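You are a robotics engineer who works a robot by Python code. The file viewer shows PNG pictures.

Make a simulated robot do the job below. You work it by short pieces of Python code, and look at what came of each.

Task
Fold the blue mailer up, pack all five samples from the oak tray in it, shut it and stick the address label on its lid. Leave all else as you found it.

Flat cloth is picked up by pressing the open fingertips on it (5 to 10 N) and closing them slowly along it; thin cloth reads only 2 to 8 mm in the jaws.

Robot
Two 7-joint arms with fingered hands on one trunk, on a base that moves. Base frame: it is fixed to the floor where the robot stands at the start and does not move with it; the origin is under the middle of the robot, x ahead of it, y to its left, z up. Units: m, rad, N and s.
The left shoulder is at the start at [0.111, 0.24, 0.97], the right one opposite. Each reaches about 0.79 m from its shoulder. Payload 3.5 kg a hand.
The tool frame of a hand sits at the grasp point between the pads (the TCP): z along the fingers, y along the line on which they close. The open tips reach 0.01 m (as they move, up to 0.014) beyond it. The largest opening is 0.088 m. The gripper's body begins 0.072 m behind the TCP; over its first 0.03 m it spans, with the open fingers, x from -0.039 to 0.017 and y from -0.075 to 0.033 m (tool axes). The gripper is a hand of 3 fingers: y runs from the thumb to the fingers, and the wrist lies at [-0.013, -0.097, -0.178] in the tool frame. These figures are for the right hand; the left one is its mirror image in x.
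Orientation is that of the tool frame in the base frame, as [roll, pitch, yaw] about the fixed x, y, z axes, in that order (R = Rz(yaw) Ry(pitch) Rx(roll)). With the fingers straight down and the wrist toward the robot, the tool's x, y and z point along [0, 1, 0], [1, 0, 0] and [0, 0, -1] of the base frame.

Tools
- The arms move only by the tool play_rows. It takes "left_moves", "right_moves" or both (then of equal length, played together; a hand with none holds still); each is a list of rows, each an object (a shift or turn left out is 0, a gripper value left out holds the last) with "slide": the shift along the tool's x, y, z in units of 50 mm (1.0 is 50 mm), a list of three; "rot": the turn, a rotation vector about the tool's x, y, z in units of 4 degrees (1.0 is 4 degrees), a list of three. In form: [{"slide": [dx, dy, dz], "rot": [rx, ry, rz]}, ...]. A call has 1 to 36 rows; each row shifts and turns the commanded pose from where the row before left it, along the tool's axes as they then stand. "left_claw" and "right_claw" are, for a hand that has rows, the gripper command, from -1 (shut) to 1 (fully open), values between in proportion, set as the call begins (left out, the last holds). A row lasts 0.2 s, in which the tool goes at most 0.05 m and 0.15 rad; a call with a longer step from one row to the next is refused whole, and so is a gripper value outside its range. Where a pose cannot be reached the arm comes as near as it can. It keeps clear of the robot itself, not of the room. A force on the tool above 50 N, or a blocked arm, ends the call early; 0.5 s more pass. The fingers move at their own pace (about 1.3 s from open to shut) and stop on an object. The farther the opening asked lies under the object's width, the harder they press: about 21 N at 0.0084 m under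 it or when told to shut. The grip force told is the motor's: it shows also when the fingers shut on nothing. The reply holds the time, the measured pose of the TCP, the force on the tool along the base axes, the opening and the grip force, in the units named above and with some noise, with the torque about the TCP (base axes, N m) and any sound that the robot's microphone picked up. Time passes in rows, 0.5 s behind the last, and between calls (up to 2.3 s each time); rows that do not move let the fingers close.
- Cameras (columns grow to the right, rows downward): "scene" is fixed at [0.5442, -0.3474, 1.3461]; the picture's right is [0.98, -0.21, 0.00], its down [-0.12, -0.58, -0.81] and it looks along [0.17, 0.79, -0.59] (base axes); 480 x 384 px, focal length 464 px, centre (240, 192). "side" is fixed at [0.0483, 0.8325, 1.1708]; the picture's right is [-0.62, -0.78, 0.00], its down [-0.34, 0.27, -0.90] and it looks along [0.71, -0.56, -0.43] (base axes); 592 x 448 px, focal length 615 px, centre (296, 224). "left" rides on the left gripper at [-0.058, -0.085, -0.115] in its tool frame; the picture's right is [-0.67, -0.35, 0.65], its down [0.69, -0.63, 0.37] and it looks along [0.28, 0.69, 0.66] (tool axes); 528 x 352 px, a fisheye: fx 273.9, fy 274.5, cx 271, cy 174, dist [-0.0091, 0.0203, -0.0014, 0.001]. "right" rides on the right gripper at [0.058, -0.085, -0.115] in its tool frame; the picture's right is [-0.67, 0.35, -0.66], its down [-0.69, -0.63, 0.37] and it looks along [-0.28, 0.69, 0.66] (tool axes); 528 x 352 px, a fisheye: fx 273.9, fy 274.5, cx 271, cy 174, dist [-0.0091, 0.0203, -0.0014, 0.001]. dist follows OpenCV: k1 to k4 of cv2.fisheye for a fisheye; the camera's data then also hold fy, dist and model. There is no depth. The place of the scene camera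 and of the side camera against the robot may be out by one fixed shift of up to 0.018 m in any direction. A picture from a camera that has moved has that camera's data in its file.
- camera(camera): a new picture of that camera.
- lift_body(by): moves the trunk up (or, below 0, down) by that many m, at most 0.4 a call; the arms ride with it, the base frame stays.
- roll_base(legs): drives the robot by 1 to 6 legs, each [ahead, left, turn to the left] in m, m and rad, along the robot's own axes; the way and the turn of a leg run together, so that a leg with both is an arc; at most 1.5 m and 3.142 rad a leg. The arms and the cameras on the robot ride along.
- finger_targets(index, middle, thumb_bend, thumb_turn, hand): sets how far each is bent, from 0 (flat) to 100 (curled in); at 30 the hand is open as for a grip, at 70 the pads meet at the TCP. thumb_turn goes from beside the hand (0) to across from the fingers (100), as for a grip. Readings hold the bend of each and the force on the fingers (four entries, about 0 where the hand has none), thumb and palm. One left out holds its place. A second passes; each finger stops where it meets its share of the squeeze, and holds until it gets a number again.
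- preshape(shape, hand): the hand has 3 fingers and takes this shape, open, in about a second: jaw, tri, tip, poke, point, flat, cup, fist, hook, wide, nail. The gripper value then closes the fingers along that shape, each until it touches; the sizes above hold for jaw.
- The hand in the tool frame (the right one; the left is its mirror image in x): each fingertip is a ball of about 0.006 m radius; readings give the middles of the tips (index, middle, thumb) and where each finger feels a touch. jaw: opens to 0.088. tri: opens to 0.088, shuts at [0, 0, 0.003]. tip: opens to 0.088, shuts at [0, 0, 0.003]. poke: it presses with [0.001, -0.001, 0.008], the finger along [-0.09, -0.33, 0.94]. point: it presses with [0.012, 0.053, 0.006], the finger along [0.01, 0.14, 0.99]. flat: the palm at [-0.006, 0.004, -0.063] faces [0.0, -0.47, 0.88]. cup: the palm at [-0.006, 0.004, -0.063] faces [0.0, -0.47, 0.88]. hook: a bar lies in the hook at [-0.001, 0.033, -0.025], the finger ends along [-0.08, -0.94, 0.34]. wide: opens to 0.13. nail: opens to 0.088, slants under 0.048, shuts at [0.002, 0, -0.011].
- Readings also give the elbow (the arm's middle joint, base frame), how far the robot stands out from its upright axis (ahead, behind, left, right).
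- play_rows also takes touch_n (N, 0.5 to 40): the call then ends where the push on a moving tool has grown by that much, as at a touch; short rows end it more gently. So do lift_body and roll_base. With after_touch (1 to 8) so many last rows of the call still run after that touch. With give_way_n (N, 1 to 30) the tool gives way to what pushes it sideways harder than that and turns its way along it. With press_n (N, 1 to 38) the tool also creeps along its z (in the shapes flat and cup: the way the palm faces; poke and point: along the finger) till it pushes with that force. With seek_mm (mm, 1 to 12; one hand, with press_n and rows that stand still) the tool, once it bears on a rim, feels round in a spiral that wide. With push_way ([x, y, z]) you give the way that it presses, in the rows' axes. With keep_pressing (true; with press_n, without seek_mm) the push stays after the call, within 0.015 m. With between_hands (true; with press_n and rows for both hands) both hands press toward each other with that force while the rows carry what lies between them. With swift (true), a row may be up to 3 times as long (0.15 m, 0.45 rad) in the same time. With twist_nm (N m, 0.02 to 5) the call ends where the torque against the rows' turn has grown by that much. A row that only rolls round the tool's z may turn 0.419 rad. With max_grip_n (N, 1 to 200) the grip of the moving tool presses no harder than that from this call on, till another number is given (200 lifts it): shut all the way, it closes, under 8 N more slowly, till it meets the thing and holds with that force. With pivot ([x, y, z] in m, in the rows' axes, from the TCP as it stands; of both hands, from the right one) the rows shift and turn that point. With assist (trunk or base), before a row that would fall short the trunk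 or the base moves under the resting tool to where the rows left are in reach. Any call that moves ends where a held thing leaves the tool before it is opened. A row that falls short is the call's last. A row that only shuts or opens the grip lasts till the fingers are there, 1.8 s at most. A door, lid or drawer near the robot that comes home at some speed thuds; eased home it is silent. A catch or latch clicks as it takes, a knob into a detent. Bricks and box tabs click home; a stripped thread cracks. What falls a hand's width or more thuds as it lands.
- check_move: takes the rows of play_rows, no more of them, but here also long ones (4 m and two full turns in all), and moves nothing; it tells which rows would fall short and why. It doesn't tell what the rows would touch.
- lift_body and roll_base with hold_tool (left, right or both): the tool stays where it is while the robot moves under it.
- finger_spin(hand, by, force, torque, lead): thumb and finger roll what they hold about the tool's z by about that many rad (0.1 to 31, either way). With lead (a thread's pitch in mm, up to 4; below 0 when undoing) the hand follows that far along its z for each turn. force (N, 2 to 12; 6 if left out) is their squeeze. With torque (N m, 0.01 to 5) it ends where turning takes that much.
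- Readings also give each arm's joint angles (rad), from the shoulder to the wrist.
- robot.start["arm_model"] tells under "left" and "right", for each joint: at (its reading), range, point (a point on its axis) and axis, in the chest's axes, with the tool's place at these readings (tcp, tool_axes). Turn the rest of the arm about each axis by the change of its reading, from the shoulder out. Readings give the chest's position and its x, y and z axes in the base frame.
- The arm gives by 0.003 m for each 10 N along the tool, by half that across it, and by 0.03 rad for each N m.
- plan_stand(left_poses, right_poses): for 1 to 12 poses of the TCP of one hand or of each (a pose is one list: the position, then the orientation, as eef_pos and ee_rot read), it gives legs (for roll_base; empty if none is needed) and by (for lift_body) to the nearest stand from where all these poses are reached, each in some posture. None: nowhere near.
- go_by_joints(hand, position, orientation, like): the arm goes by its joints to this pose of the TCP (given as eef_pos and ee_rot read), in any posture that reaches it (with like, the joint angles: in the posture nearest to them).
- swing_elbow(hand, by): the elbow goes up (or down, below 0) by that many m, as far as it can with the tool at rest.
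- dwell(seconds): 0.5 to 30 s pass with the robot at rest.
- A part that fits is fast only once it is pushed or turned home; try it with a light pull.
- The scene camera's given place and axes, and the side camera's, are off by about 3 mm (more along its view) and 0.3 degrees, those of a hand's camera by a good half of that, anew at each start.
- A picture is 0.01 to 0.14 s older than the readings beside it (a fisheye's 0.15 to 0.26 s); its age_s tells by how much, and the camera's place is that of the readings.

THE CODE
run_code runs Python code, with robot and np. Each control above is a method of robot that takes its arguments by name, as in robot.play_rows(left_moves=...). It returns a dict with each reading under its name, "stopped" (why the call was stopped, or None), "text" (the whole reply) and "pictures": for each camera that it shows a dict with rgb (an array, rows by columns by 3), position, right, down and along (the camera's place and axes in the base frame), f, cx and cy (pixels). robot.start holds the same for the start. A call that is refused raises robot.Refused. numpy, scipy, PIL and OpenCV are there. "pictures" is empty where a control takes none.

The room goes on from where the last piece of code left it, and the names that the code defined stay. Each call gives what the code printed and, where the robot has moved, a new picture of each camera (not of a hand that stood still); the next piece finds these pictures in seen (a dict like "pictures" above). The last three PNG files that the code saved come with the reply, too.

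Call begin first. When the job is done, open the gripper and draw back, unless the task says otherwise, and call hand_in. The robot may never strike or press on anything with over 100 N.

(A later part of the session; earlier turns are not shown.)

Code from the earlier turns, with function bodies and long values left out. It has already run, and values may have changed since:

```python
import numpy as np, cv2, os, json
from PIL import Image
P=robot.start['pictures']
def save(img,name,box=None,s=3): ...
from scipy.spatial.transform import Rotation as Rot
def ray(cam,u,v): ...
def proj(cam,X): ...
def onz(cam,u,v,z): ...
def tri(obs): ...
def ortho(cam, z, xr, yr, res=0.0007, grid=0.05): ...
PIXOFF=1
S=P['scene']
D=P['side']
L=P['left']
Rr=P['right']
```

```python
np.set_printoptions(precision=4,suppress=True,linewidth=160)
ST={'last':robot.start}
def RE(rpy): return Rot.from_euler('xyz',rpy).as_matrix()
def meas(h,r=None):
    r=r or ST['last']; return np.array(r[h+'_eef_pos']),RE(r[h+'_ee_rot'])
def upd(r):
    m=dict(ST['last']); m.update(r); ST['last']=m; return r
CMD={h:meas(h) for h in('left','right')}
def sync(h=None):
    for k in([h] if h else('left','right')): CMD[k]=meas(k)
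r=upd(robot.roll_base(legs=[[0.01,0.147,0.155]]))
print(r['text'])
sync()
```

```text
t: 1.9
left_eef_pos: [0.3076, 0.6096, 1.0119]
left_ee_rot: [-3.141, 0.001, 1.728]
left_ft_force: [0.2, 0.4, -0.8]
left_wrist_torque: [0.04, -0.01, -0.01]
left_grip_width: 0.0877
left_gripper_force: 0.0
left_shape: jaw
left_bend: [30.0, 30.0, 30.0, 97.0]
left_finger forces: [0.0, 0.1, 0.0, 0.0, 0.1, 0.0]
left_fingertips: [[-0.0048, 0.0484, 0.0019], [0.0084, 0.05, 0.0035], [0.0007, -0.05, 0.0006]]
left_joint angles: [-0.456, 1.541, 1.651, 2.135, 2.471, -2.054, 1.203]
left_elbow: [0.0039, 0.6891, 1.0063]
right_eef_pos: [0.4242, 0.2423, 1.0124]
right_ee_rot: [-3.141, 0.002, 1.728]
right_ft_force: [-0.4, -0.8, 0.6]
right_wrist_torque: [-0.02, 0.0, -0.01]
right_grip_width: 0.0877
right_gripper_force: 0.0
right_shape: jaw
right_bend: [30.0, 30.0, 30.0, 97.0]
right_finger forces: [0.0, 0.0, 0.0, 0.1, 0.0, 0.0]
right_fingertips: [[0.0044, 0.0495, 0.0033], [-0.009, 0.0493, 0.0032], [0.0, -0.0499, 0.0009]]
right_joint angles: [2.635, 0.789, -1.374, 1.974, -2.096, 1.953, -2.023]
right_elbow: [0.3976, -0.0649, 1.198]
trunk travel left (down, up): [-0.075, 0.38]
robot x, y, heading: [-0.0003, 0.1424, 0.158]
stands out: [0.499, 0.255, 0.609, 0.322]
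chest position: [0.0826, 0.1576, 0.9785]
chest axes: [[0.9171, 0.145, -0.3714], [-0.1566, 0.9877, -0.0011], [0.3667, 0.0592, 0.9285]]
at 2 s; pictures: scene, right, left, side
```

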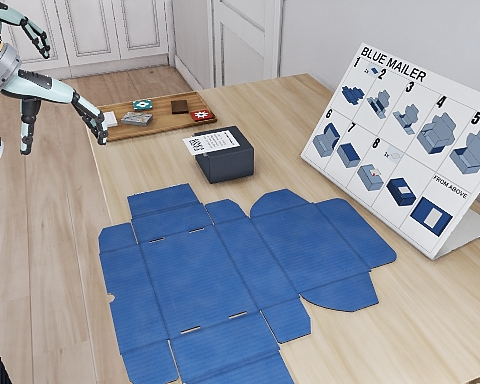

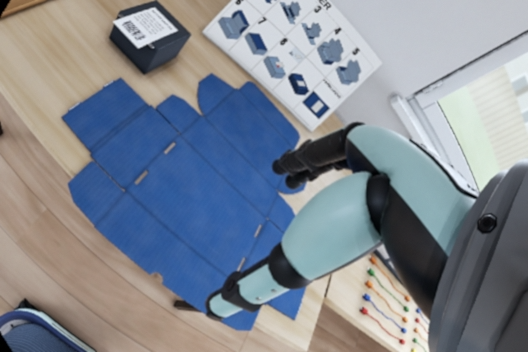

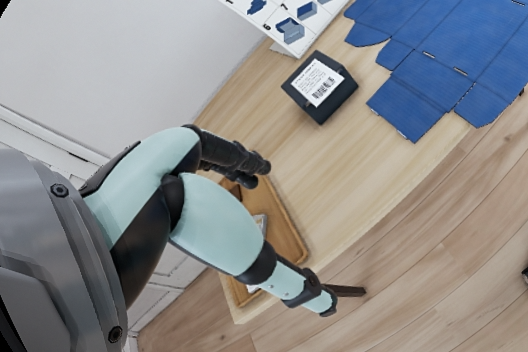

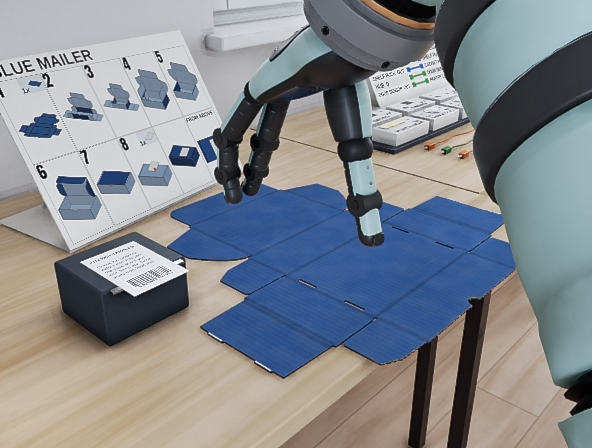

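```python
TH=np.radians(9.0); O=np.array([0.590,0.2375,0.715])
RW=Rot.from_euler('z',TH).as_matrix()
def W2B(p): return O+np.asarray(p,float)@RW.T
def B2W(p): return (np.asarray(p,float)-O)@RW
def ori(z,y):
    z=np.array(z,float);z/=np.linalg.norm(z);y=np.array(y,float);y=y-z*(y@z);y/=np.linalg.norm(y)
    return np.stack([np.cross(y,z),y,z],1)
def rx(a): return Rot.from_euler('x',a,degrees=True).as_matrix()
def ry(a): return Rot.from_euler('y',a,degrees=True).as_matrix()
def rz(a): return Rot.from_euler('z',a,degrees=True).as_matrix()
DOWN=ori([0,0,-1],[1,0,0])
def cur(h):
    p,R=CMD[h]; return B2W(p),RW.T@R
def mW(h,r=None):
    p,R=meas(h,r); return B2W(p),RW.T@R
def interp(a,b,n):
    rv=Rot.from_matrix(a[1].T@b[1]).as_rotvec()
    return [(a[0]+(b[0]-a[0])*k/n,a[1]@Rot.from_rotvec(rv*k/n).as_matrix()) for k in range(1,n+1)]
def nsteps(a,b,v,w):
    return max(1,int(np.ceil(max(np.linalg.norm(b[0]-a[0])/v,np.linalg.norm(Rot.from_matrix(a[1].T@b[1]).as_rotvec())/w)-1e-6)))
def torows(a,path):
    rows=[]
    for b in path:
        rows.append({'slide':[float(x) for x in a[1].T@(b[0]-a[0])/0.05],'rot':[float(x) for x in Rot.from_matrix(a[1].T@b[1]).as_rotvec()/np.radians(4)]})
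        a=b
    return rows
def plan(tg,v,w):
    n=max(len(x) for x in tg.values()); paths={h:[] for h in tg}; at={h:cur(h) for h in tg}
    for i in range(n):
        nx={h:(np.array(tg[h][min(i,len(tg[h])-1)][0],float),tg[h][min(i,len(tg[h])-1)][1]) for h in tg}
        k=max(nsteps(at[h],nx[h],v,w) for h in tg)
        for h in tg: paths[h]+=interp(at[h],nx[h],k); at[h]=nx[h]
    return paths
def aslist(x): return x if isinstance(x,list) else [x]
def tips(h,r=None):
    r=r or ST['last']; p,R=mW(h,r); return p+np.array(r[h+'_fingertips'])@R.T
def rep(hs=('left','right')):
    r=ST['last']
    for h in hs:
        p,R=mW(h); pc,Rc=cur(h)
        print(' ',h[0],'p',p,'err',np.round((p-pc)*1000,1),'rot err %.1f'%np.degrees(np.linalg.norm(Rot.from_matrix(Rc.T@R).as_rotvec())),'F',np.round(np.array(r[h+'_ft_force'])@RW,1),'w',r[h+'_grip_width'],'gf',r[h+'_gripper_force'],'ff',r[h+'_finger forces'])
import re
STD=re.compile(r'^(t:|left_|right_|trunk travel|robot x|stands out|chest )')
def extra(r):
    return [l for l in r['text'].split('\n') if l.strip() and not STD.match(l)]
def mv(left=None,right=None,v=0.03,w=0.12,lc=None,rc=None,hold=0,quiet=False,**kw):
    tg={h:aslist(x) for h,x in(('left',left),('right',right)) if x is not None}
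    paths=plan(tg,v,w)
    for h in paths: paths[h]+=[paths[h][-1]]*hold
    N=len(next(iter(paths.values())))
    for i in range(0,N,36):
        a=dict(kw)
        for h in paths: a[h+'_moves']=torows(cur(h),paths[h][i:i+36])
        if lc is not None: a['left_claw']=lc
        if rc is not None: a['right_claw']=rc
        r=upd(robot.play_rows(**a))
        for h in paths:
            p,R=paths[h][i:i+36][-1]; CMD[h]=(W2B(p),RW@R)
        ex=extra(r)
        if ex: print('  >>',ex)
        if r['stopped']:
            print('  STOPPED:',r['stopped'])
            if not quiet: rep(list(paths))
            for h in paths: sync(h)
            return r
    if not quiet: rep(list(paths))
    if 'press_n' in kw or 'give_way_n' in kw:
        for h in paths: sync(h)
    return r
def chk(left=None,right=None):
    a={}
    for h,x in(('left',left),('right',right)):
        if x is not None: a[h+'_moves']=torows(cur(h),[(np.array(p,float),R) for p,R in aslist(x)])
    r=robot.check_move(**a); print(r['text']); return r
print(cur('left'),cur('right'))
chk(left=([-0.12,0.22,0.2],DOWN),right=([-0.12,-0.22,0.2],DOWN))
```

```text
(array([-0.2207,  0.4117,  0.2969]), array([[-0.0001,  1.    , -0.0006],
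       [ 1.    ,  0.0001, -0.001 ],
       [-0.001 , -0.0006, -1.    ]])) (array([-0.163 ,  0.0307,  0.2974]), array([[-0.0001,  1.    , -0.0006],
       [ 1.    ,  0.0001, -0.002 ],
       [-0.002 , -0.0006, -1.    ]]))
right hand would fall short: row 1 (row 1: the arm would meet the robot's body; short by 0.271 m and 0.0 rad; another posture of the arm reaches the last pose; with assist the robot looks for a place from which the rows are in reach)
left fingertips at the last pose, as now bent (base frame): [[0.486, 0.439, 0.915], [0.484, 0.453, 0.914], [0.387, 0.429, 0.916]]
right fingertips at the last pose, as now bent (base frame): [[0.552, 0.015, 0.914], [0.555, 0.001, 0.913], [0.455, -0.006, 0.915]]
at 2 s; pictures: scene, side
```

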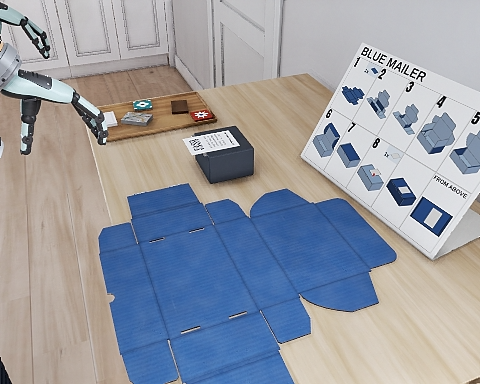

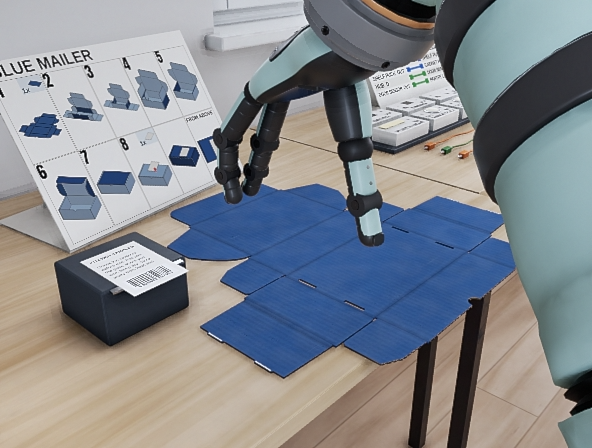

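```python
AM=robot.start['arm_model']
def fk(h,q,full=False):
    m=AM[h]; R=np.eye(3); t=np.zeros(3); pts=[];axs=[]
    for i in range(7):
        a=np.array(m['axis'][i]);a/=np.linalg.norm(a);p=np.array(m['point'][i])
        pts.append(R@p+t);axs.append(R@a)
        th=q[i]-m['at'][i];K=np.array([[0,-a[2],a[1]],[a[2],0,-a[0]],[-a[1],a[0],0]])
        Ri=np.eye(3)+np.sin(th)*K+(1-np.cos(th))*K@K
        t=R@(p-Ri@p)+t;R=R@Ri
    p=R@np.array(m['tcp'])+t;Rt=R@np.array(m['tool_axes']).T
    return (p,Rt,np.array(pts),np.array(axs)) if full else (p,Rt)
def chest():
    r=ST['last'];return np.array(r['chest position']),np.array(r['chest axes']).T
def fkW(h,q,ch=None):
    c,C=ch or chest();p,R,pts,axs=fk(h,q,True)
    return B2W(c+C@p),RW.T@C@R,B2W(c+pts@C.T)
def ik(h,p,R,q0,ch=None,it=60):
    c,C=ch or chest();pt=C.T@(W2B(p)-c);Rt=C.T@RW@R;q=np.array(q0,float);rg=np.array(AM[h]['range'])
    for k in range(it):
        p1,R1,pts,axs=fk(h,q,True)
        e=np.r_[pt-p1,0.3*Rot.from_matrix(Rt@R1.T).as_rotvec()]
        if np.linalg.norm(e)<3e-4: break
        J=np.r_[np.cross(axs,p1-pts).T,0.3*axs.T]
        dq=J.T@np.linalg.solve(J@J.T+1e-4*np.eye(6),e)
        dq*=min(1,0.4/np.abs(dq).max())
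        q=np.clip(q+dq,rg[:,0]+0.03,rg[:,1]-0.03)
    return q,np.linalg.norm(e)
r=upd(robot.lift_body(by=0.22)); print(r['text']); sync()
for h in('left','right'):
    p,R,pts=fkW(h,r[h+'_joint angles']); print(p,cur(h)[0],pts)
```

```text
t: 5.2
left_eef_pos: [0.3094, 0.6111, 1.2301]
left_ee_rot: [3.14, 0.004, 1.726]
left_ft_force: [0.4, -0.2, -0.3]
left_wrist_torque: [-0.02, 0.01, 0.0]
left_grip_width: 0.0877
left_gripper_force: 0.0
left_shape: jaw
left_bend: [30.0, 30.0, 30.0, 97.0]
left_finger forces: [0.0, 0.0, 0.1, 0.0, 0.0, 0.0]
left_fingertips: [[-0.0048, 0.0484, 0.0019], [0.0084, 0.05, 0.0035], [0.0007, -0.05, 0.0006]]
left_joint angles: [-0.342, 1.758, 0.939, 1.984, 2.183, -1.662, 0.995]
left_elbow: [-0.0443, 0.6766, 1.2915]
right_eef_pos: [0.4248, 0.2456, 1.2309]
right_ee_rot: [-3.14, 0.0, 1.726]
right_ft_force: [0.9, 0.5, 0.2]
right_wrist_torque: [-0.01, 0.02, -0.04]
right_grip_width: 0.0877
right_gripper_force: 0.1
right_shape: jaw
right_bend: [30.0, 30.0, 30.0, 97.0]
right_finger forces: [0.1, 0.0, 0.0, 0.0, 0.1, 0.1]
right_fingertips: [[0.0044, 0.0495, 0.0033], [-0.009, 0.0493, 0.0032], [0.0, -0.0499, 0.0009]]
right_joint angles: [2.342, 0.7, -1.621, 1.777, -1.96, 1.555, -2.03]
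right_elbow: [0.306, -0.0692, 1.4508]
trunk travel left (down, up): [-0.295, 0.16]
robot x, y, heading: [-0.0002, 0.1423, 0.158]
stands out: [0.501, 0.255, 0.605, 0.313]
chest position: [-0.0077, 0.1455, 1.2189]
chest axes: [[0.9851, 0.1559, -0.072], [-0.1565, 0.9877, -0.0018], [0.0708, 0.013, 0.9974]]
[-0.2226  0.4131  0.5185] [-0.2187  0.4129  0.5151] [[-0.5688  0.174   0.5014]
 [-0.5754  0.2411  0.503 ]
 [-0.5777  0.3297  0.5205]
 [-0.5581  0.5342  0.576 ]
 [-0.4757  0.5168  0.6218]
 [-0.3203  0.4264  0.6959]
 [-0.287   0.4263  0.6522]]
[-0.166   0.0329  0.5179] [-0.1619  0.0338  0.5159] [[-0.5686 -0.172   0.5015]
 [-0.5522 -0.2294  0.5328]
 [-0.4881 -0.2458  0.5944]
 [-0.3298 -0.2567  0.736 ]
 [-0.2935 -0.1678  0.7359]
 [-0.2629  0.0198  0.6957]
 [-0.2298  0.0199  0.6518]]
at 5 s; pictures: scene, right, left, side
```

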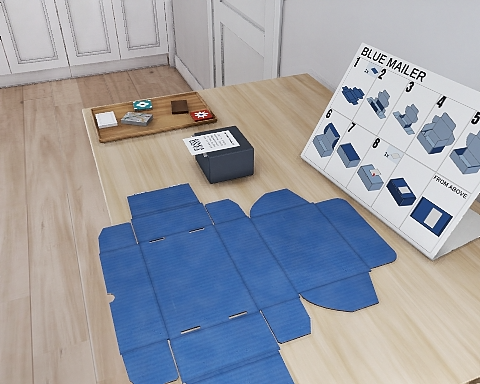

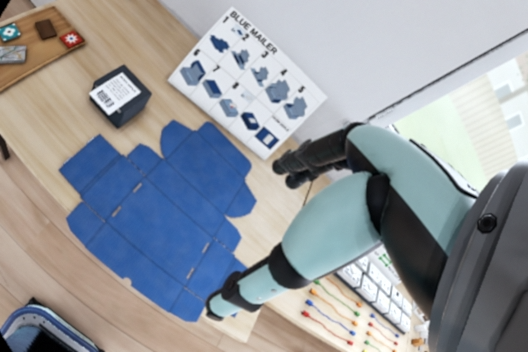

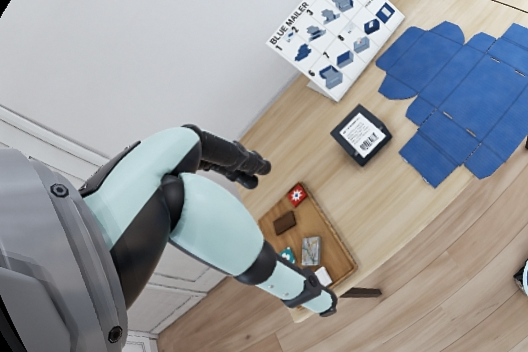

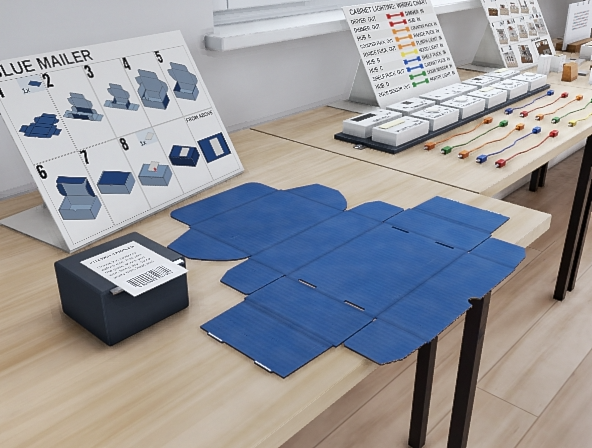

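```python
REF={k:dict(v) for k,v in seen.items()}
rng=np.random.default_rng(0)
def margin(h,q):
    rg=np.array(AM[h]['range']);return np.minimum(q-rg[:,0],rg[:,1]-q)
def sols(h,p,R,n=40,ch=None):
    rg=np.array(AM[h]['range']);out=[]
    for i in range(n):
        q,e=ik(h,np.array(p,float),R,rng.uniform(rg[:,0],rg[:,1]),ch)
        if e<1e-3: out.append(q)
    return out
for h,s in(('left',1),('right',-1)):
    so=sols(h,[-0.15,0.2*s,0.1],DOWN,60)
    so.sort(key=lambda q:fkW(h,q)[2][3][2])
    for q in so: print(h,np.round(q,2),'elbow',fkW(h,q)[2][3],'marg %.2f'%margin(h,q).min())
```

```text
left [ 0.13  0.08 -0.12  1.89  0.43 -1.55  0.63] elbow [-0.5202  0.2607  0.2031] marg 0.48
left [ 0.13  0.09 -0.13  1.89  2.67  1.55  2.88] elbow [-0.5196  0.2642  0.2034] marg 0.12
left [ 0.14  0.14 -0.16  1.89  2.69  1.55  2.93] elbow [-0.5175  0.2763  0.2049] marg 0.07
left [ 0.14  0.18 -0.19  1.89  2.71  1.55  2.97] elbow [-0.5151  0.2874  0.2068] marg 0.03
left [ 0.13 -0.2   0.1   1.89  2.56  1.52  2.57] elbow [-0.5239  0.1826  0.2077] marg 0.20
left [ 0.13 -0.22  0.12  1.89  0.3  -1.51  0.29] elbow [-0.5235  0.1763  0.2091] marg 0.18
left [ 0.13 -0.25  0.14  1.89  0.28 -1.51  0.25] elbow [-0.5229  0.1689  0.211 ] marg 0.15
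left [ 0.16 -0.37  0.26  1.89  0.23 -1.48  0.11] elbow [-0.5182  0.1366  0.2217] marg 0.03
left [ 0.16 -0.37  0.26  1.89  0.23 -1.48  0.11] elbow [-0.5182  0.1366  0.2217] marg 0.03
left [ 0.16 -0.37  0.26  1.89  0.23 -1.48  0.11] elbow [-0.5182  0.1366  0.2217] marg 0.03
left [ 0.16 -0.37  0.26  1.89  2.51  1.48  2.4 ] elbow [-0.5182  0.1366  0.2217] marg 0.03
left [ 0.16 -0.37  0.26  1.89  0.23 -1.48  0.11] elbow [-0.5182  0.1366  0.2217] marg 0.03
left [ 0.16 -0.37  0.26  1.89  2.51  1.48  2.4 ] elbow [-0.5182  0.1366  0.2217] marg 0.03
left [ 0.16 -0.37  0.26  1.89  0.23 -1.48  0.11] elbow [-0.5182  0.1366  0.2217] marg 0.03
left [ 0.16 -0.37  0.26  1.89  0.23 -1.48  0.11] elbow [-0.5182  0.1366  0.2217] marg 0.03
left [ 0.16 -0.37  0.26  1.89  0.23 -1.48  0.11] elbow [-0.5182  0.1366  0.2217] marg 0.03
left [ 0.4   0.74 -0.73  1.91  0.66 -1.43  1.37] elbow [-0.4455  0.4201  0.2877] marg 0.61
left [ 0.76  0.96 -1.22  1.92  0.68 -1.29  1.75] elbow [-0.3817  0.4485  0.3716] marg 0.59
left [ 1.36  0.94 -2.    1.92  0.6  -1.07  2.29] elbow [-0.3011  0.4078  0.4817] marg 0.57
left [ 1.5   0.87 -2.19  1.91  0.56 -1.02  2.45] elbow [-0.2833  0.3823  0.5069] marg 0.38
left [ 1.52  0.85 -2.22  1.91  0.55 -1.01  2.49] elbow [-0.2802  0.3768  0.5115] marg 0.34
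left [ 1.56  0.82 -2.27  1.91  0.54 -1.    2.54] elbow [-0.2758  0.368   0.518 ] marg 0.29
left [ 1.62  0.77 -2.37  1.91  0.51 -0.97  2.64] elbow [-0.2679  0.3499  0.5294] marg 0.20
left [ 1.69  0.69 -2.48  1.9   0.47 -0.94  2.78] elbow [-0.2595  0.3243  0.5423] marg 0.09
right [ 0.13  0.08 -0.11  1.89  0.43 -1.54  0.62] elbow [-0.5208 -0.258   0.203 ] marg 0.48
right [ 0.13  0.11 -0.13  1.89  0.45 -1.54  0.66] elbow [-0.5194 -0.2671  0.2039] marg 0.51
right [ 0.12 -0.12  0.05  1.89  2.59  1.53  2.65] elbow [-0.5245 -0.2024  0.2041] marg 0.27
right [ 0.12 -0.14  0.06  1.89  2.59  1.53  2.62] elbow [-0.5246 -0.1967  0.2049] marg 0.26
right [ 0.14 -0.26  0.16  1.89  0.28 -1.51  0.24] elbow [-0.5225 -0.1653  0.2114] marg 0.14
right [ 0.14 -0.3   0.2   1.89  0.26 -1.5   0.19] elbow [-0.5211 -0.1539  0.2147] marg 0.10
right [ 0.18  0.33 -0.3   1.89  0.54 -1.53  0.9 ] elbow [-0.5042 -0.3262  0.2183] marg 0.62
right [ 0.16 -0.37  0.26  1.89  0.23 -1.48  0.1 ] elbow [-0.5178 -0.1347  0.2217] marg 0.03
right [ 0.16 -0.37  0.26  1.89  0.23 -1.48  0.1 ] elbow [-0.5178 -0.1347  0.2217] marg 0.03
right [ 0.16 -0.37  0.26  1.89  0.23 -1.48  0.1 ] elbow [-0.5177 -0.1347  0.2217] marg 0.03
right [ 0.16 -0.37  0.26  1.89  0.23 -1.48  0.1 ] elbow [-0.5177 -0.1347  0.2217] marg 0.03
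right [ 0.16 -0.37  0.26  1.89  2.52  1.48  2.39] elbow [-0.5177 -0.1347  0.2217] marg 0.03
right [ 0.27  0.56 -0.51  1.9   0.61 -1.49  1.15] elbow [-0.4778 -0.3814  0.2489] marg 0.61
right [ 0.29  0.59 -0.54  1.9   0.62 -1.48  1.18] elbow [-0.4731 -0.3885  0.2547] marg 0.61
right [ 0.34  0.67 -0.63  1.9   0.64 -1.46  1.28] elbow [-0.4601 -0.4053  0.2708] marg 0.61
right [ 0.83  0.99 -1.31  1.92  0.68 -1.25  1.81] elbow [-0.372  -0.4475  0.3865] marg 0.59
right [ 1.08  1.   -1.65  1.93  0.65 -1.17  2.03] elbow [-0.3366 -0.4364  0.4344] marg 0.59
right [ 1.17  1.   -1.76  1.92  0.64 -1.14  2.11] elbow [-0.3255 -0.4293  0.4495] marg 0.59
right [ 1.4   0.92 -2.06  1.92  0.59 -1.05  2.34] elbow [-0.2956 -0.3994  0.4907] marg 0.50
right [ 1.69  0.69 -2.48  1.91  0.46 -0.93  2.78] elbow [-0.2597 -0.3237  0.5426] marg 0.08
right [ 1.73  0.65 -2.54  1.9   0.44 -0.92  2.86] elbow [-0.2561 -0.3096  0.5482] marg 0.03
at 5 s; pictures: none, as the robot has not moved
```

```python
QN=[0.3,0.6,-0.55,1.9,0.62,-1.48,1.2]
def gj(h,p,R,like=None):
    q,e=ik(h,np.array(p,float),R,like if like is not None else QN)
    r=upd(robot.go_by_joints(hand=h,position=[float(x) for x in W2B(p)],orientation=[float(x) for x in Rot.from_matrix(RW@R).as_euler('xyz')],like=[float(x) for x in q]))
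    CMD[h]=(W2B(p),RW@R)
    if r['stopped']: print('STOPPED',r['stopped']); sync(h)
    print(extra(r),'q',r[h+'_joint angles'],'want',np.round(q,2),'e %.4f'%e); rep([h]); return r
gj('left',[-0.2,0.24,0.3],DOWN)
gj('right',[-0.2,-0.24,0.3],DOWN)
print(ST['last']['stands out'])
```

```text
[] q [0.449, 0.902, -0.258, 2.417, 1.45, -2.189, 1.653] want [ 0.42  0.76 -0.18  2.41  1.46 -2.33  1.62] e 0.0000
  l p [-0.1998  0.2404  0.3004] err [0.2 0.4 0.4] rot err 0.2 F [-0.3  0.9 -0.4] w 0.0877 gf 0.0 ff [0.0, 0.0, 0.0, 0.0, 0.1, 0.0]
[] q [0.449, 0.911, -0.262, 2.419, 1.447, -2.18, 1.653] want [ 0.41  0.77 -0.18  2.4   1.45 -2.31  1.6 ] e 0.0000
  r p [-0.1998 -0.2391  0.3003] err [0.2 0.9 0.3] rot err 0.2 F [-0.3  0.1 -0.1] w 0.088 gf 0.0 ff [0.1, 0.0, 0.0, 0.0, 0.1, 0.1]
[0.463, 0.255, 0.535, 0.536]
at 12 s; pictures: scene, right, left, side
```

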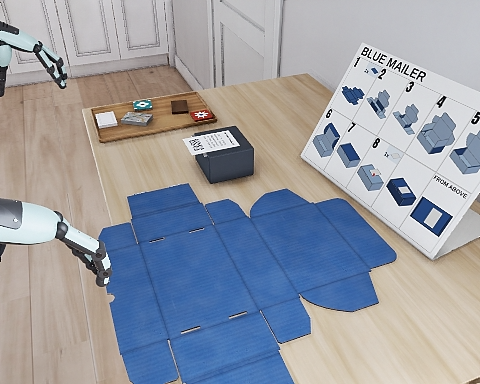

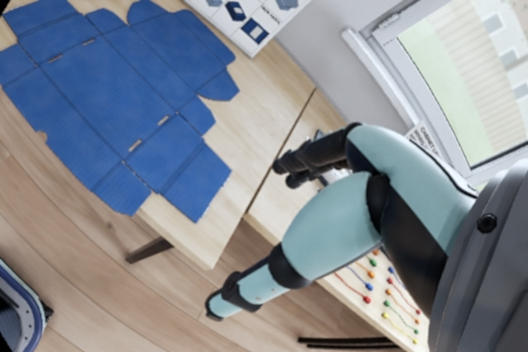

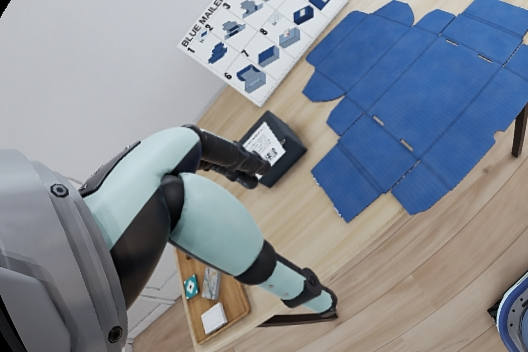

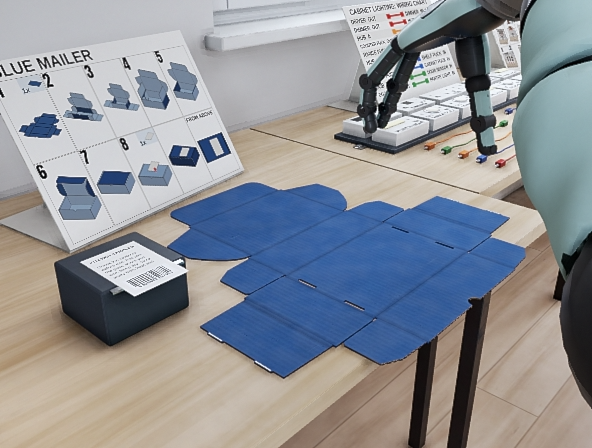

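```python
chk(left=([-0.25,0.15,0.25],rz(-85)@DOWN),right=([-0.15,-0.15,0.15],DOWN))
mv(left=([-0.25,0.15,0.25],rz(-85)@DOWN),right=([-0.15,-0.15,0.15],DOWN))
def cam(c): return robot.camera(camera=c)['pictures'][c]
im=cam('left'); save(im['rgb'],'a.png',None,2.5)
print(ST['last']['left_joint angles'])
```

```text
every row is in reach
left fingertips at the last pose, as now bent (base frame): [[0.327, 0.298, 0.963], [0.34, 0.3, 0.962], [0.308, 0.395, 0.964]]
right fingertips at the last pose, as now bent (base frame): [[0.513, 0.078, 0.863], [0.516, 0.065, 0.862], [0.416, 0.058, 0.864]]
  >> ["left joints allow a turn about the tool's z of: [4.189, -1.92]", "right joints allow a turn about the tool's z of: [1.222, -5.236]"]
  l p [-0.2495  0.1483  0.2534] err [ 0.5 -1.7  3.4] rot err 0.2 F [ 0.   0.1 -0.1] w 0.0877 gf 0.1 ff [0.0, 0.1, 0.1, 0.0, 0.0, 0.1]
  r p [-0.1512 -0.1497  0.1518] err [-1.2  0.3  1.8] rot err 0.3 F [-0.9  0.5  0.4] w 0.088 gf 0.1 ff [0.0, 0.0, 0.1, 0.0, 0.0, 0.0]
[0.431, 0.721, -0.291, 2.194, 1.939, -1.906, 0.084]
at 15 s; pictures: scene, right, left, side, a.png
```

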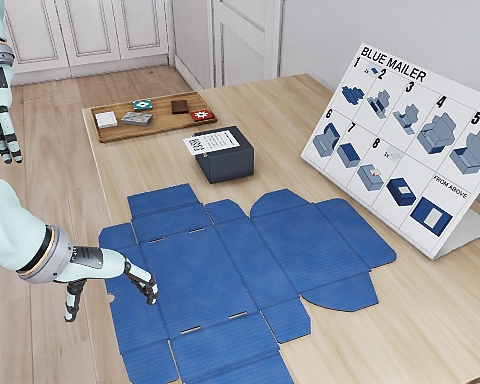

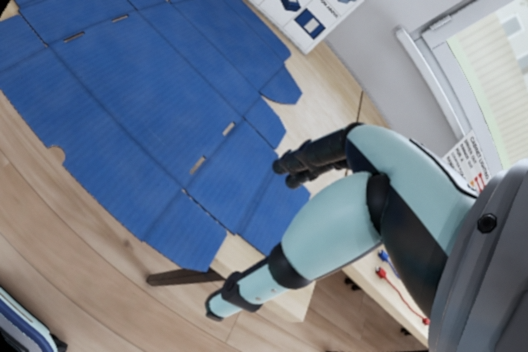

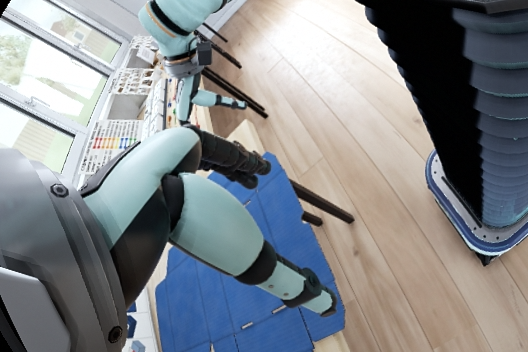

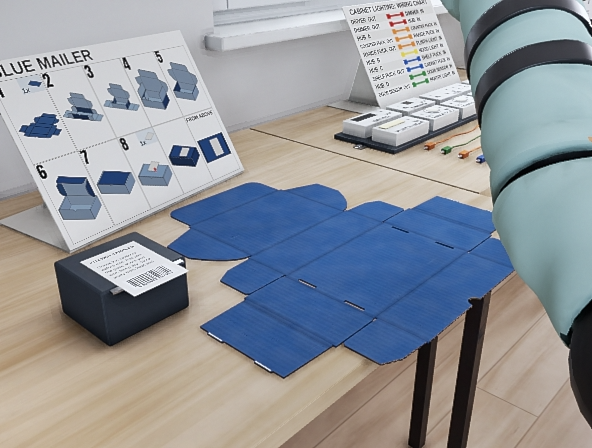

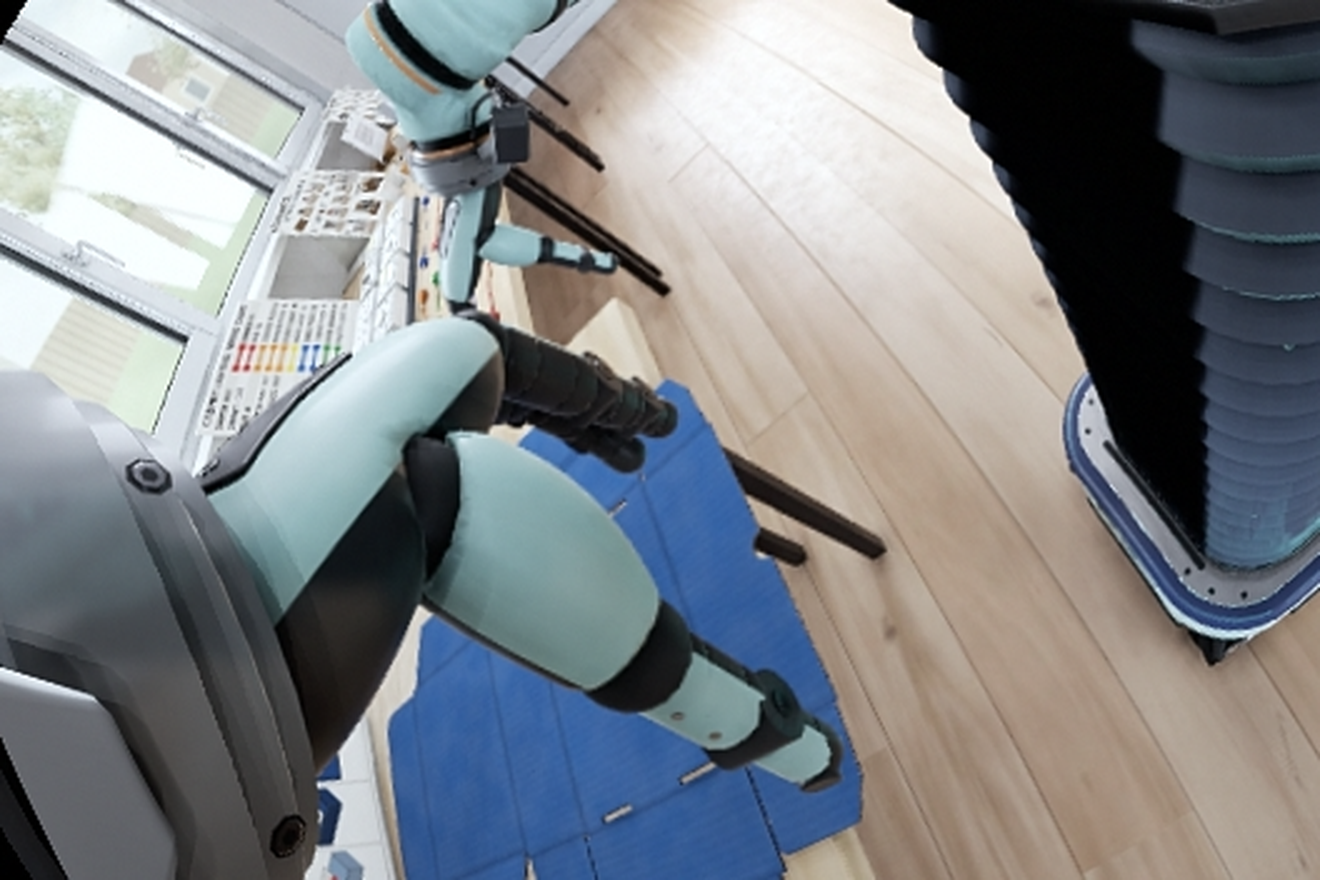

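```python
STD=re.compile(r'^(t:|left_|right_|trunk travel|robot x|stands out|chest |left joints allow|right joints allow)')
mv(left=([-0.2,0.2,0.25],DOWN),right=([-0.2,-0.22,0.25],DOWN))
r=upd(robot.roll_base(legs=[[0.12,0,0]])); sync(); print(r['robot x, y, heading'],B2W([*r['robot x, y, heading'][:2],0]),r['stopped'])
Rl=rz(25)@ry(-20)@DOWN
chk(left=([0.22,0.1,0.2],Rl))
mv(left=([0.22,0.1,0.2],Rl))
im=cam('left'); save(im['rgb'],'a.png',None,2.5)
print(ST['last']['left_joint angles'])
```

```text
l p [-0.2018  0.1996  0.2508] err [-1.8 -0.4  0.8] rot err 0.2 F [ 0.5 -0.1 -0.5] w 0.0877 gf 0.1 ff [0.0, 0.1, 0.0, 0.0, 0.1, 0.1]
  r p [-0.2017 -0.2208  0.2497] err [-1.7 -0.8 -0.3] rot err 0.2 F [ 0.4 -0.8  0.7] w 0.088 gf 0.1 ff [0.0, 0.0, 0.0, 0.1, 0.0, 0.0]
[0.1141, 0.1631, 0.162] [-0.4817  0.001  -0.715 ] None
every row is in reach
left fingertips at the last pose, as now bent (base frame): [[0.833, 0.393, 0.929], [0.827, 0.405, 0.929], [0.753, 0.345, 0.896]]
  l p [0.2183 0.0993 0.1985] err [-1.7 -0.7 -1.5] rot err 0.4 F [ 0.5  0.5 -0.5] w 0.0877 gf 0.1 ff [0.1, 0.1, 0.0, 0.1, 0.0, 0.1]
[1.117, 0.14, -0.733, 0.775, 0.225, -1.354, 1.714]
at 24 s; pictures: scene, right, left, side, a.png
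```

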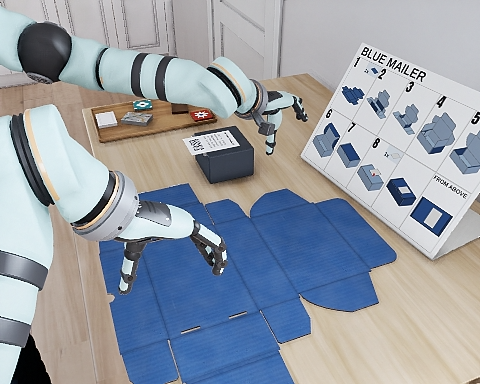

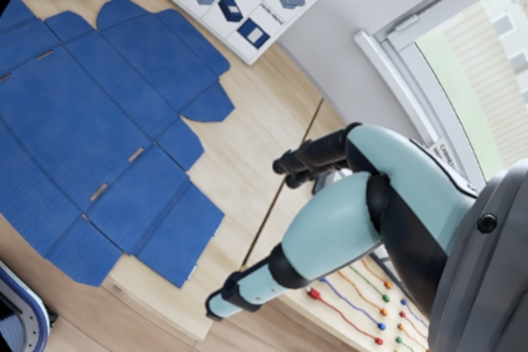

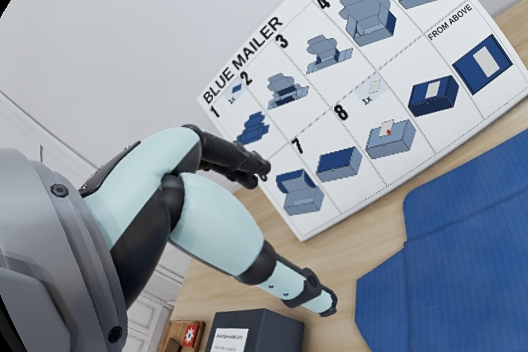

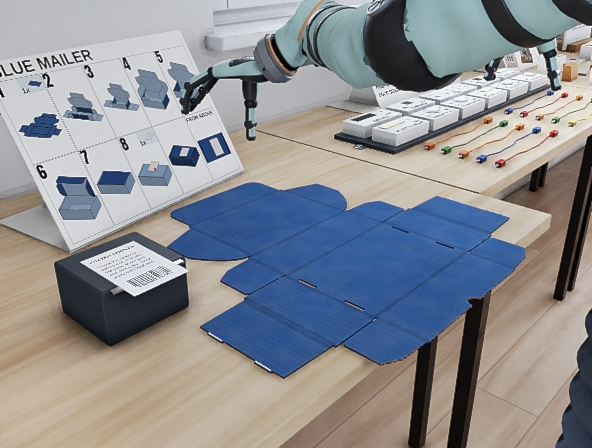

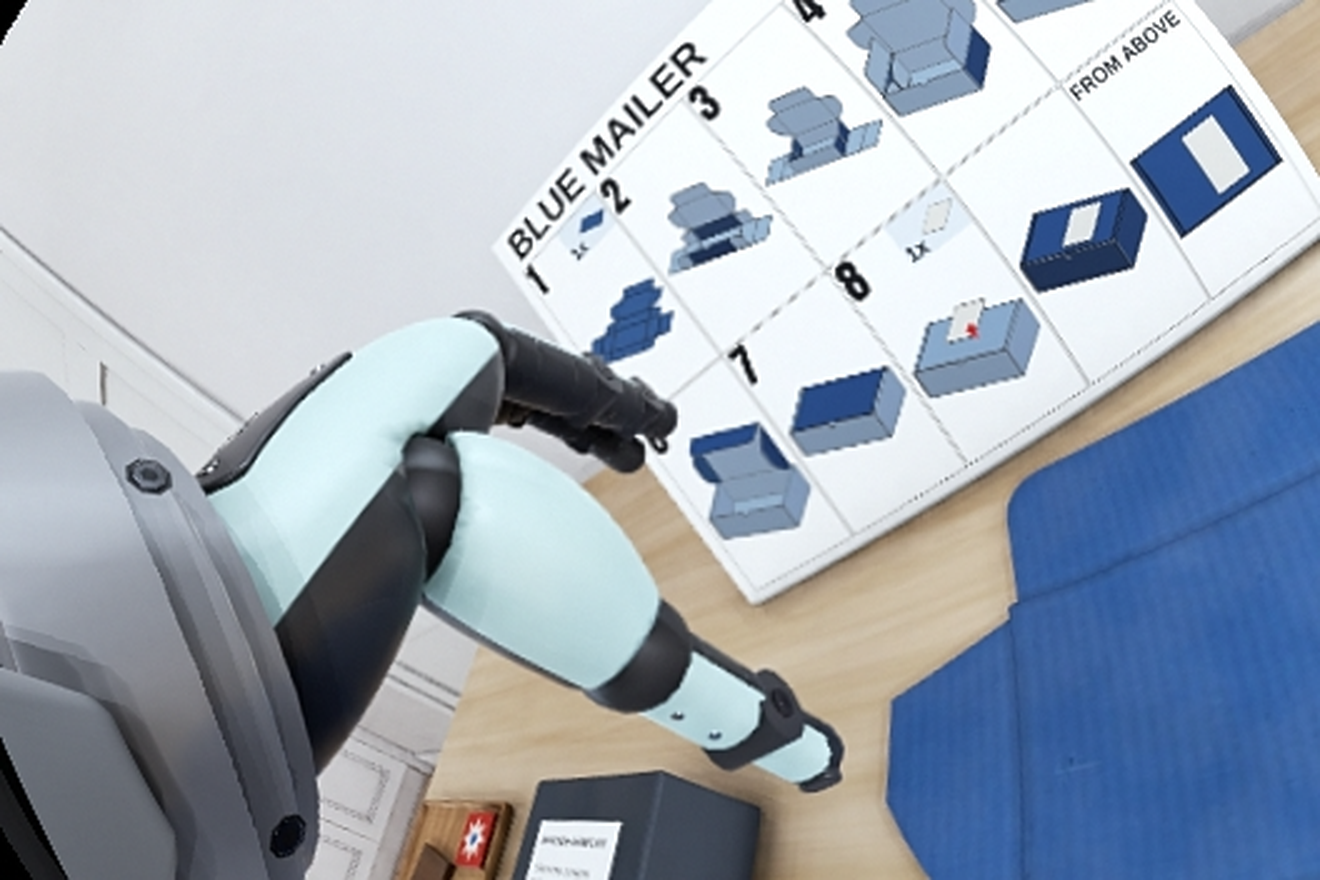

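```python
BOARD=im
def virt(c,target_px,f,size,up=(0,0,1)):
    o,d=ray(c,*target_px); r_=np.cross(d,np.array(up,float)); r_/=np.linalg.norm(r_); dn=np.cross(d,r_)
    U,V=np.meshgrid(np.arange(size[0])+.5-size[0]/2,np.arange(size[1])+.5-size[1]/2)
    X=o+d+U[...,None]/f*r_+V[...,None]/f*dn
    uv=proj(c,X).astype(np.float32)
    out=cv2.remap(c['rgb'],uv[...,0]-.5,uv[...,1]-.5,cv2.INTER_CUBIC)
    return {'rgb':out,'position':o,'right':r_,'down':dn,'along':d,'f':f,'cx':size[0]/2,'cy':size[1]/2}
vb=virt(im,(460,75),2000,(1000,800)); Image.fromarray(vb['rgb']).save('a.png')
mv(left=[([0.1,0.15,0.2],DOWN),([-0.1,0.33,0.15],rz(-30)@DOWN),([-0.07,0.34,0.04],rz(-30)@DOWN)])
im=cam('left'); save(im['rgb'],'b.png',None,2.5); LOW1=im
```

```text
l p [-0.0688  0.3408  0.0371] err [ 1.2  0.8 -2.9] rot err 0.3 F [-0.2 -0.1 -0.6] w 0.0877 gf 0.1 ff [0.1, 0.0, 0.0, 0.1, 0.1, 0.0]
at 28 s; pictures: scene, left, side, a.png, b.png
```

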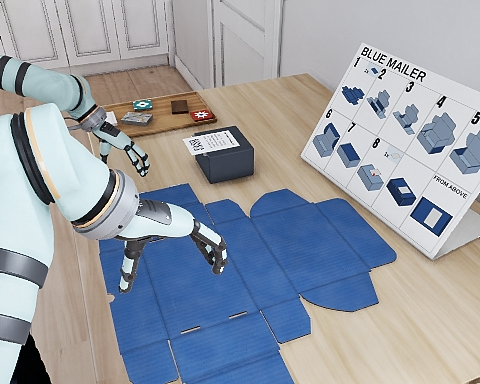

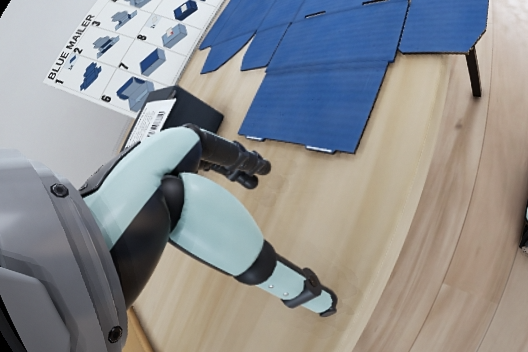

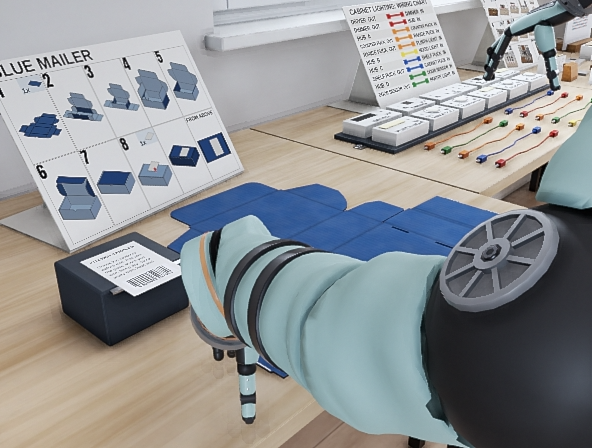

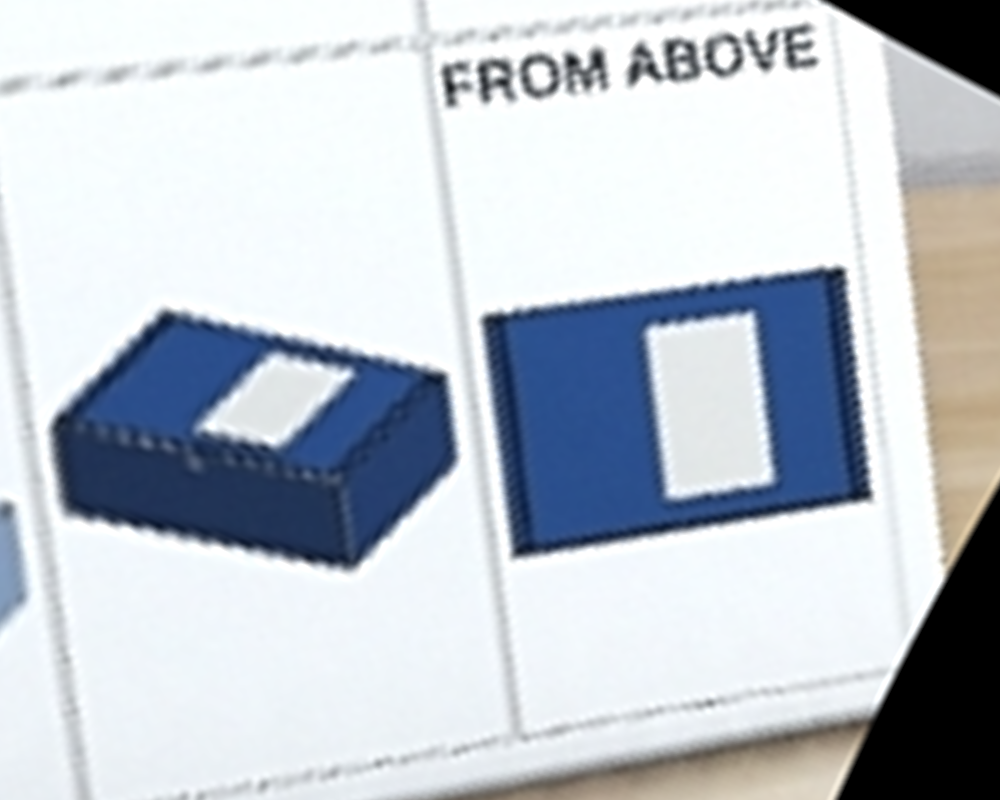

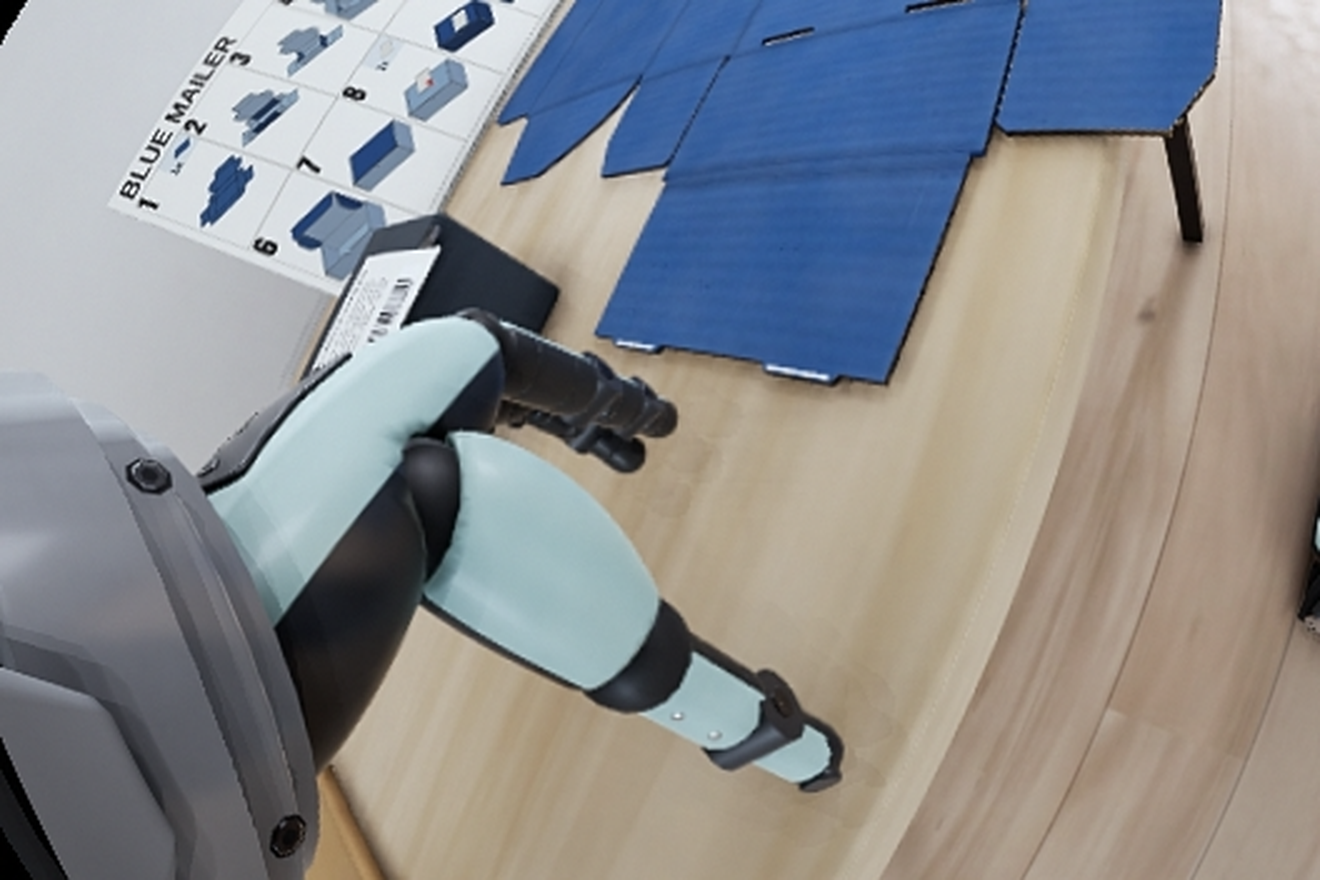

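```python
p,R=cur('left')
mv(left=([-0.05,0.34,0.035],R),lc=-1,hold=6)
r=mv(left=([-0.05,0.34,-0.005],R),v=0.002,touch_n=2.0)
print(tips('left'),r['left_bend'],r['left_fingertips'])
r=upd(robot.dwell(seconds=0.5)); rep(['left']); print(tips('left')); print(r['text'])
```

```text
l p [-0.0495  0.3381  0.0325] err [ 0.5 -1.9 -2.5] rot err 0.2 F [ 0.3  0.2 -0.3] w 0.0357 gf 0.1 ff [0.0, 0.1, 0.0, 0.1, 0.0, 0.0]
  >> ["stopped in row 13 (left hand): the force on the tool changed by as much as was asked; the commanded pose now lies on the row's line, as far along as the tool got"]
  STOPPED: stopped in row 13 (left hand): the force on the tool changed by as much as was asked; the commanded pose now lies on the row's line, as far along as the tool got
  l p [-0.0495  0.3409  0.0137] err [ 0.5  0.9 18.7] rot err 0.3 F [ 0.2 -0.2  1.7] w 0.0 gf 21.5 ff [0.1, 0.0, 0.0, 0.1, 0.0, 0.0]
[[-0.0542  0.3379  0.0117]
 [-0.0452  0.3495  0.0119]
 [-0.0468  0.3415  0.014 ]] [72.0, 72.0, 73.0, 100.0] [[-0.005, -0.0026, 0.002], [0.0096, -0.0006, 0.0018], [0.0018, 0.002, -0.0003]]
  l p [-0.0496  0.3411  0.0141] err [-0.1  0.1  0.4] rot err 0.1 F [-1.3  0.3  2.3] w 0.0 gf 20.8 ff [0.0, 0.0, 0.0, 0.0, 0.1, 0.0]
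[[-0.0553  0.3393  0.013 ]
 [-0.0442  0.3511  0.0114]
 [-0.0464  0.3406  0.0149]]
t: 33.9
left_eef_pos: [0.4877, 0.5666, 0.7291]
left_ee_rot: [3.141, 0.0, 1.2]
left_ft_force: [-1.3, 0.1, 2.3]
left_mean force: [-0.2, 0.35, 1.5]
left_wrist_torque: [0.01, -0.02, 0.01]
left_grip_width: 0.0
left_gripper_force: 20.8
left_shape: jaw
left_bend: [73.0, 72.0, 74.0, 100.0]
left_finger forces: [0.0, 0.0, 0.0, 0.0, 0.1, 0.0]
left_fingertips: [[-0.0044, -0.0041, 0.0011], [0.0114, -0.0004, 0.0027], [0.0012, 0.0029, -0.0008]]
left_joint angles: [0.202, 0.922, -0.564, 1.501, 1.276, -0.663, -0.14]
left_elbow: [0.137, 0.6384, 1.0285]
right_eef_pos: [0.545, 0.0081, 0.9664]
right_ee_rot: [3.141, 0.003, 1.725]
right_ft_force: [0.5, -0.4, 0.2]
right_mean force: [-0.08, 0.33, -0.35]
right_wrist_torque: [0.01, 0.0, 0.01]
right_grip_width: 0.088
right_gripper_force: 0.1
right_shape: jaw
right_bend: [30.0, 30.0, 30.0, 97.0]
right_finger forces: [0.1, 0.0, 0.1, 0.0, 0.1, 0.0]
right_fingertips: [[0.0044, 0.0495, 0.0033], [-0.009, 0.0493, 0.0032], [0.0, -0.0499, 0.0009]]
right_joint angles: [0.363, 0.785, -0.361, 2.381, 1.187, -2.094, 1.559]
right_elbow: [0.3292, -0.2498, 1.0169]
trunk travel left (down, up): [-0.295, 0.16]
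robot x, y, heading: [0.1138, 0.163, 0.162]
stands out: [0.468, 0.263, 0.542, 0.512]
chest position: [0.1095, 0.1612, 1.2199]
chest axes: [[0.9852, 0.156, -0.0706], [-0.1564, 0.9877, -0.0003], [0.0697, 0.0113, 0.9975]]
at 34 s; pictures: scene, left, side
```

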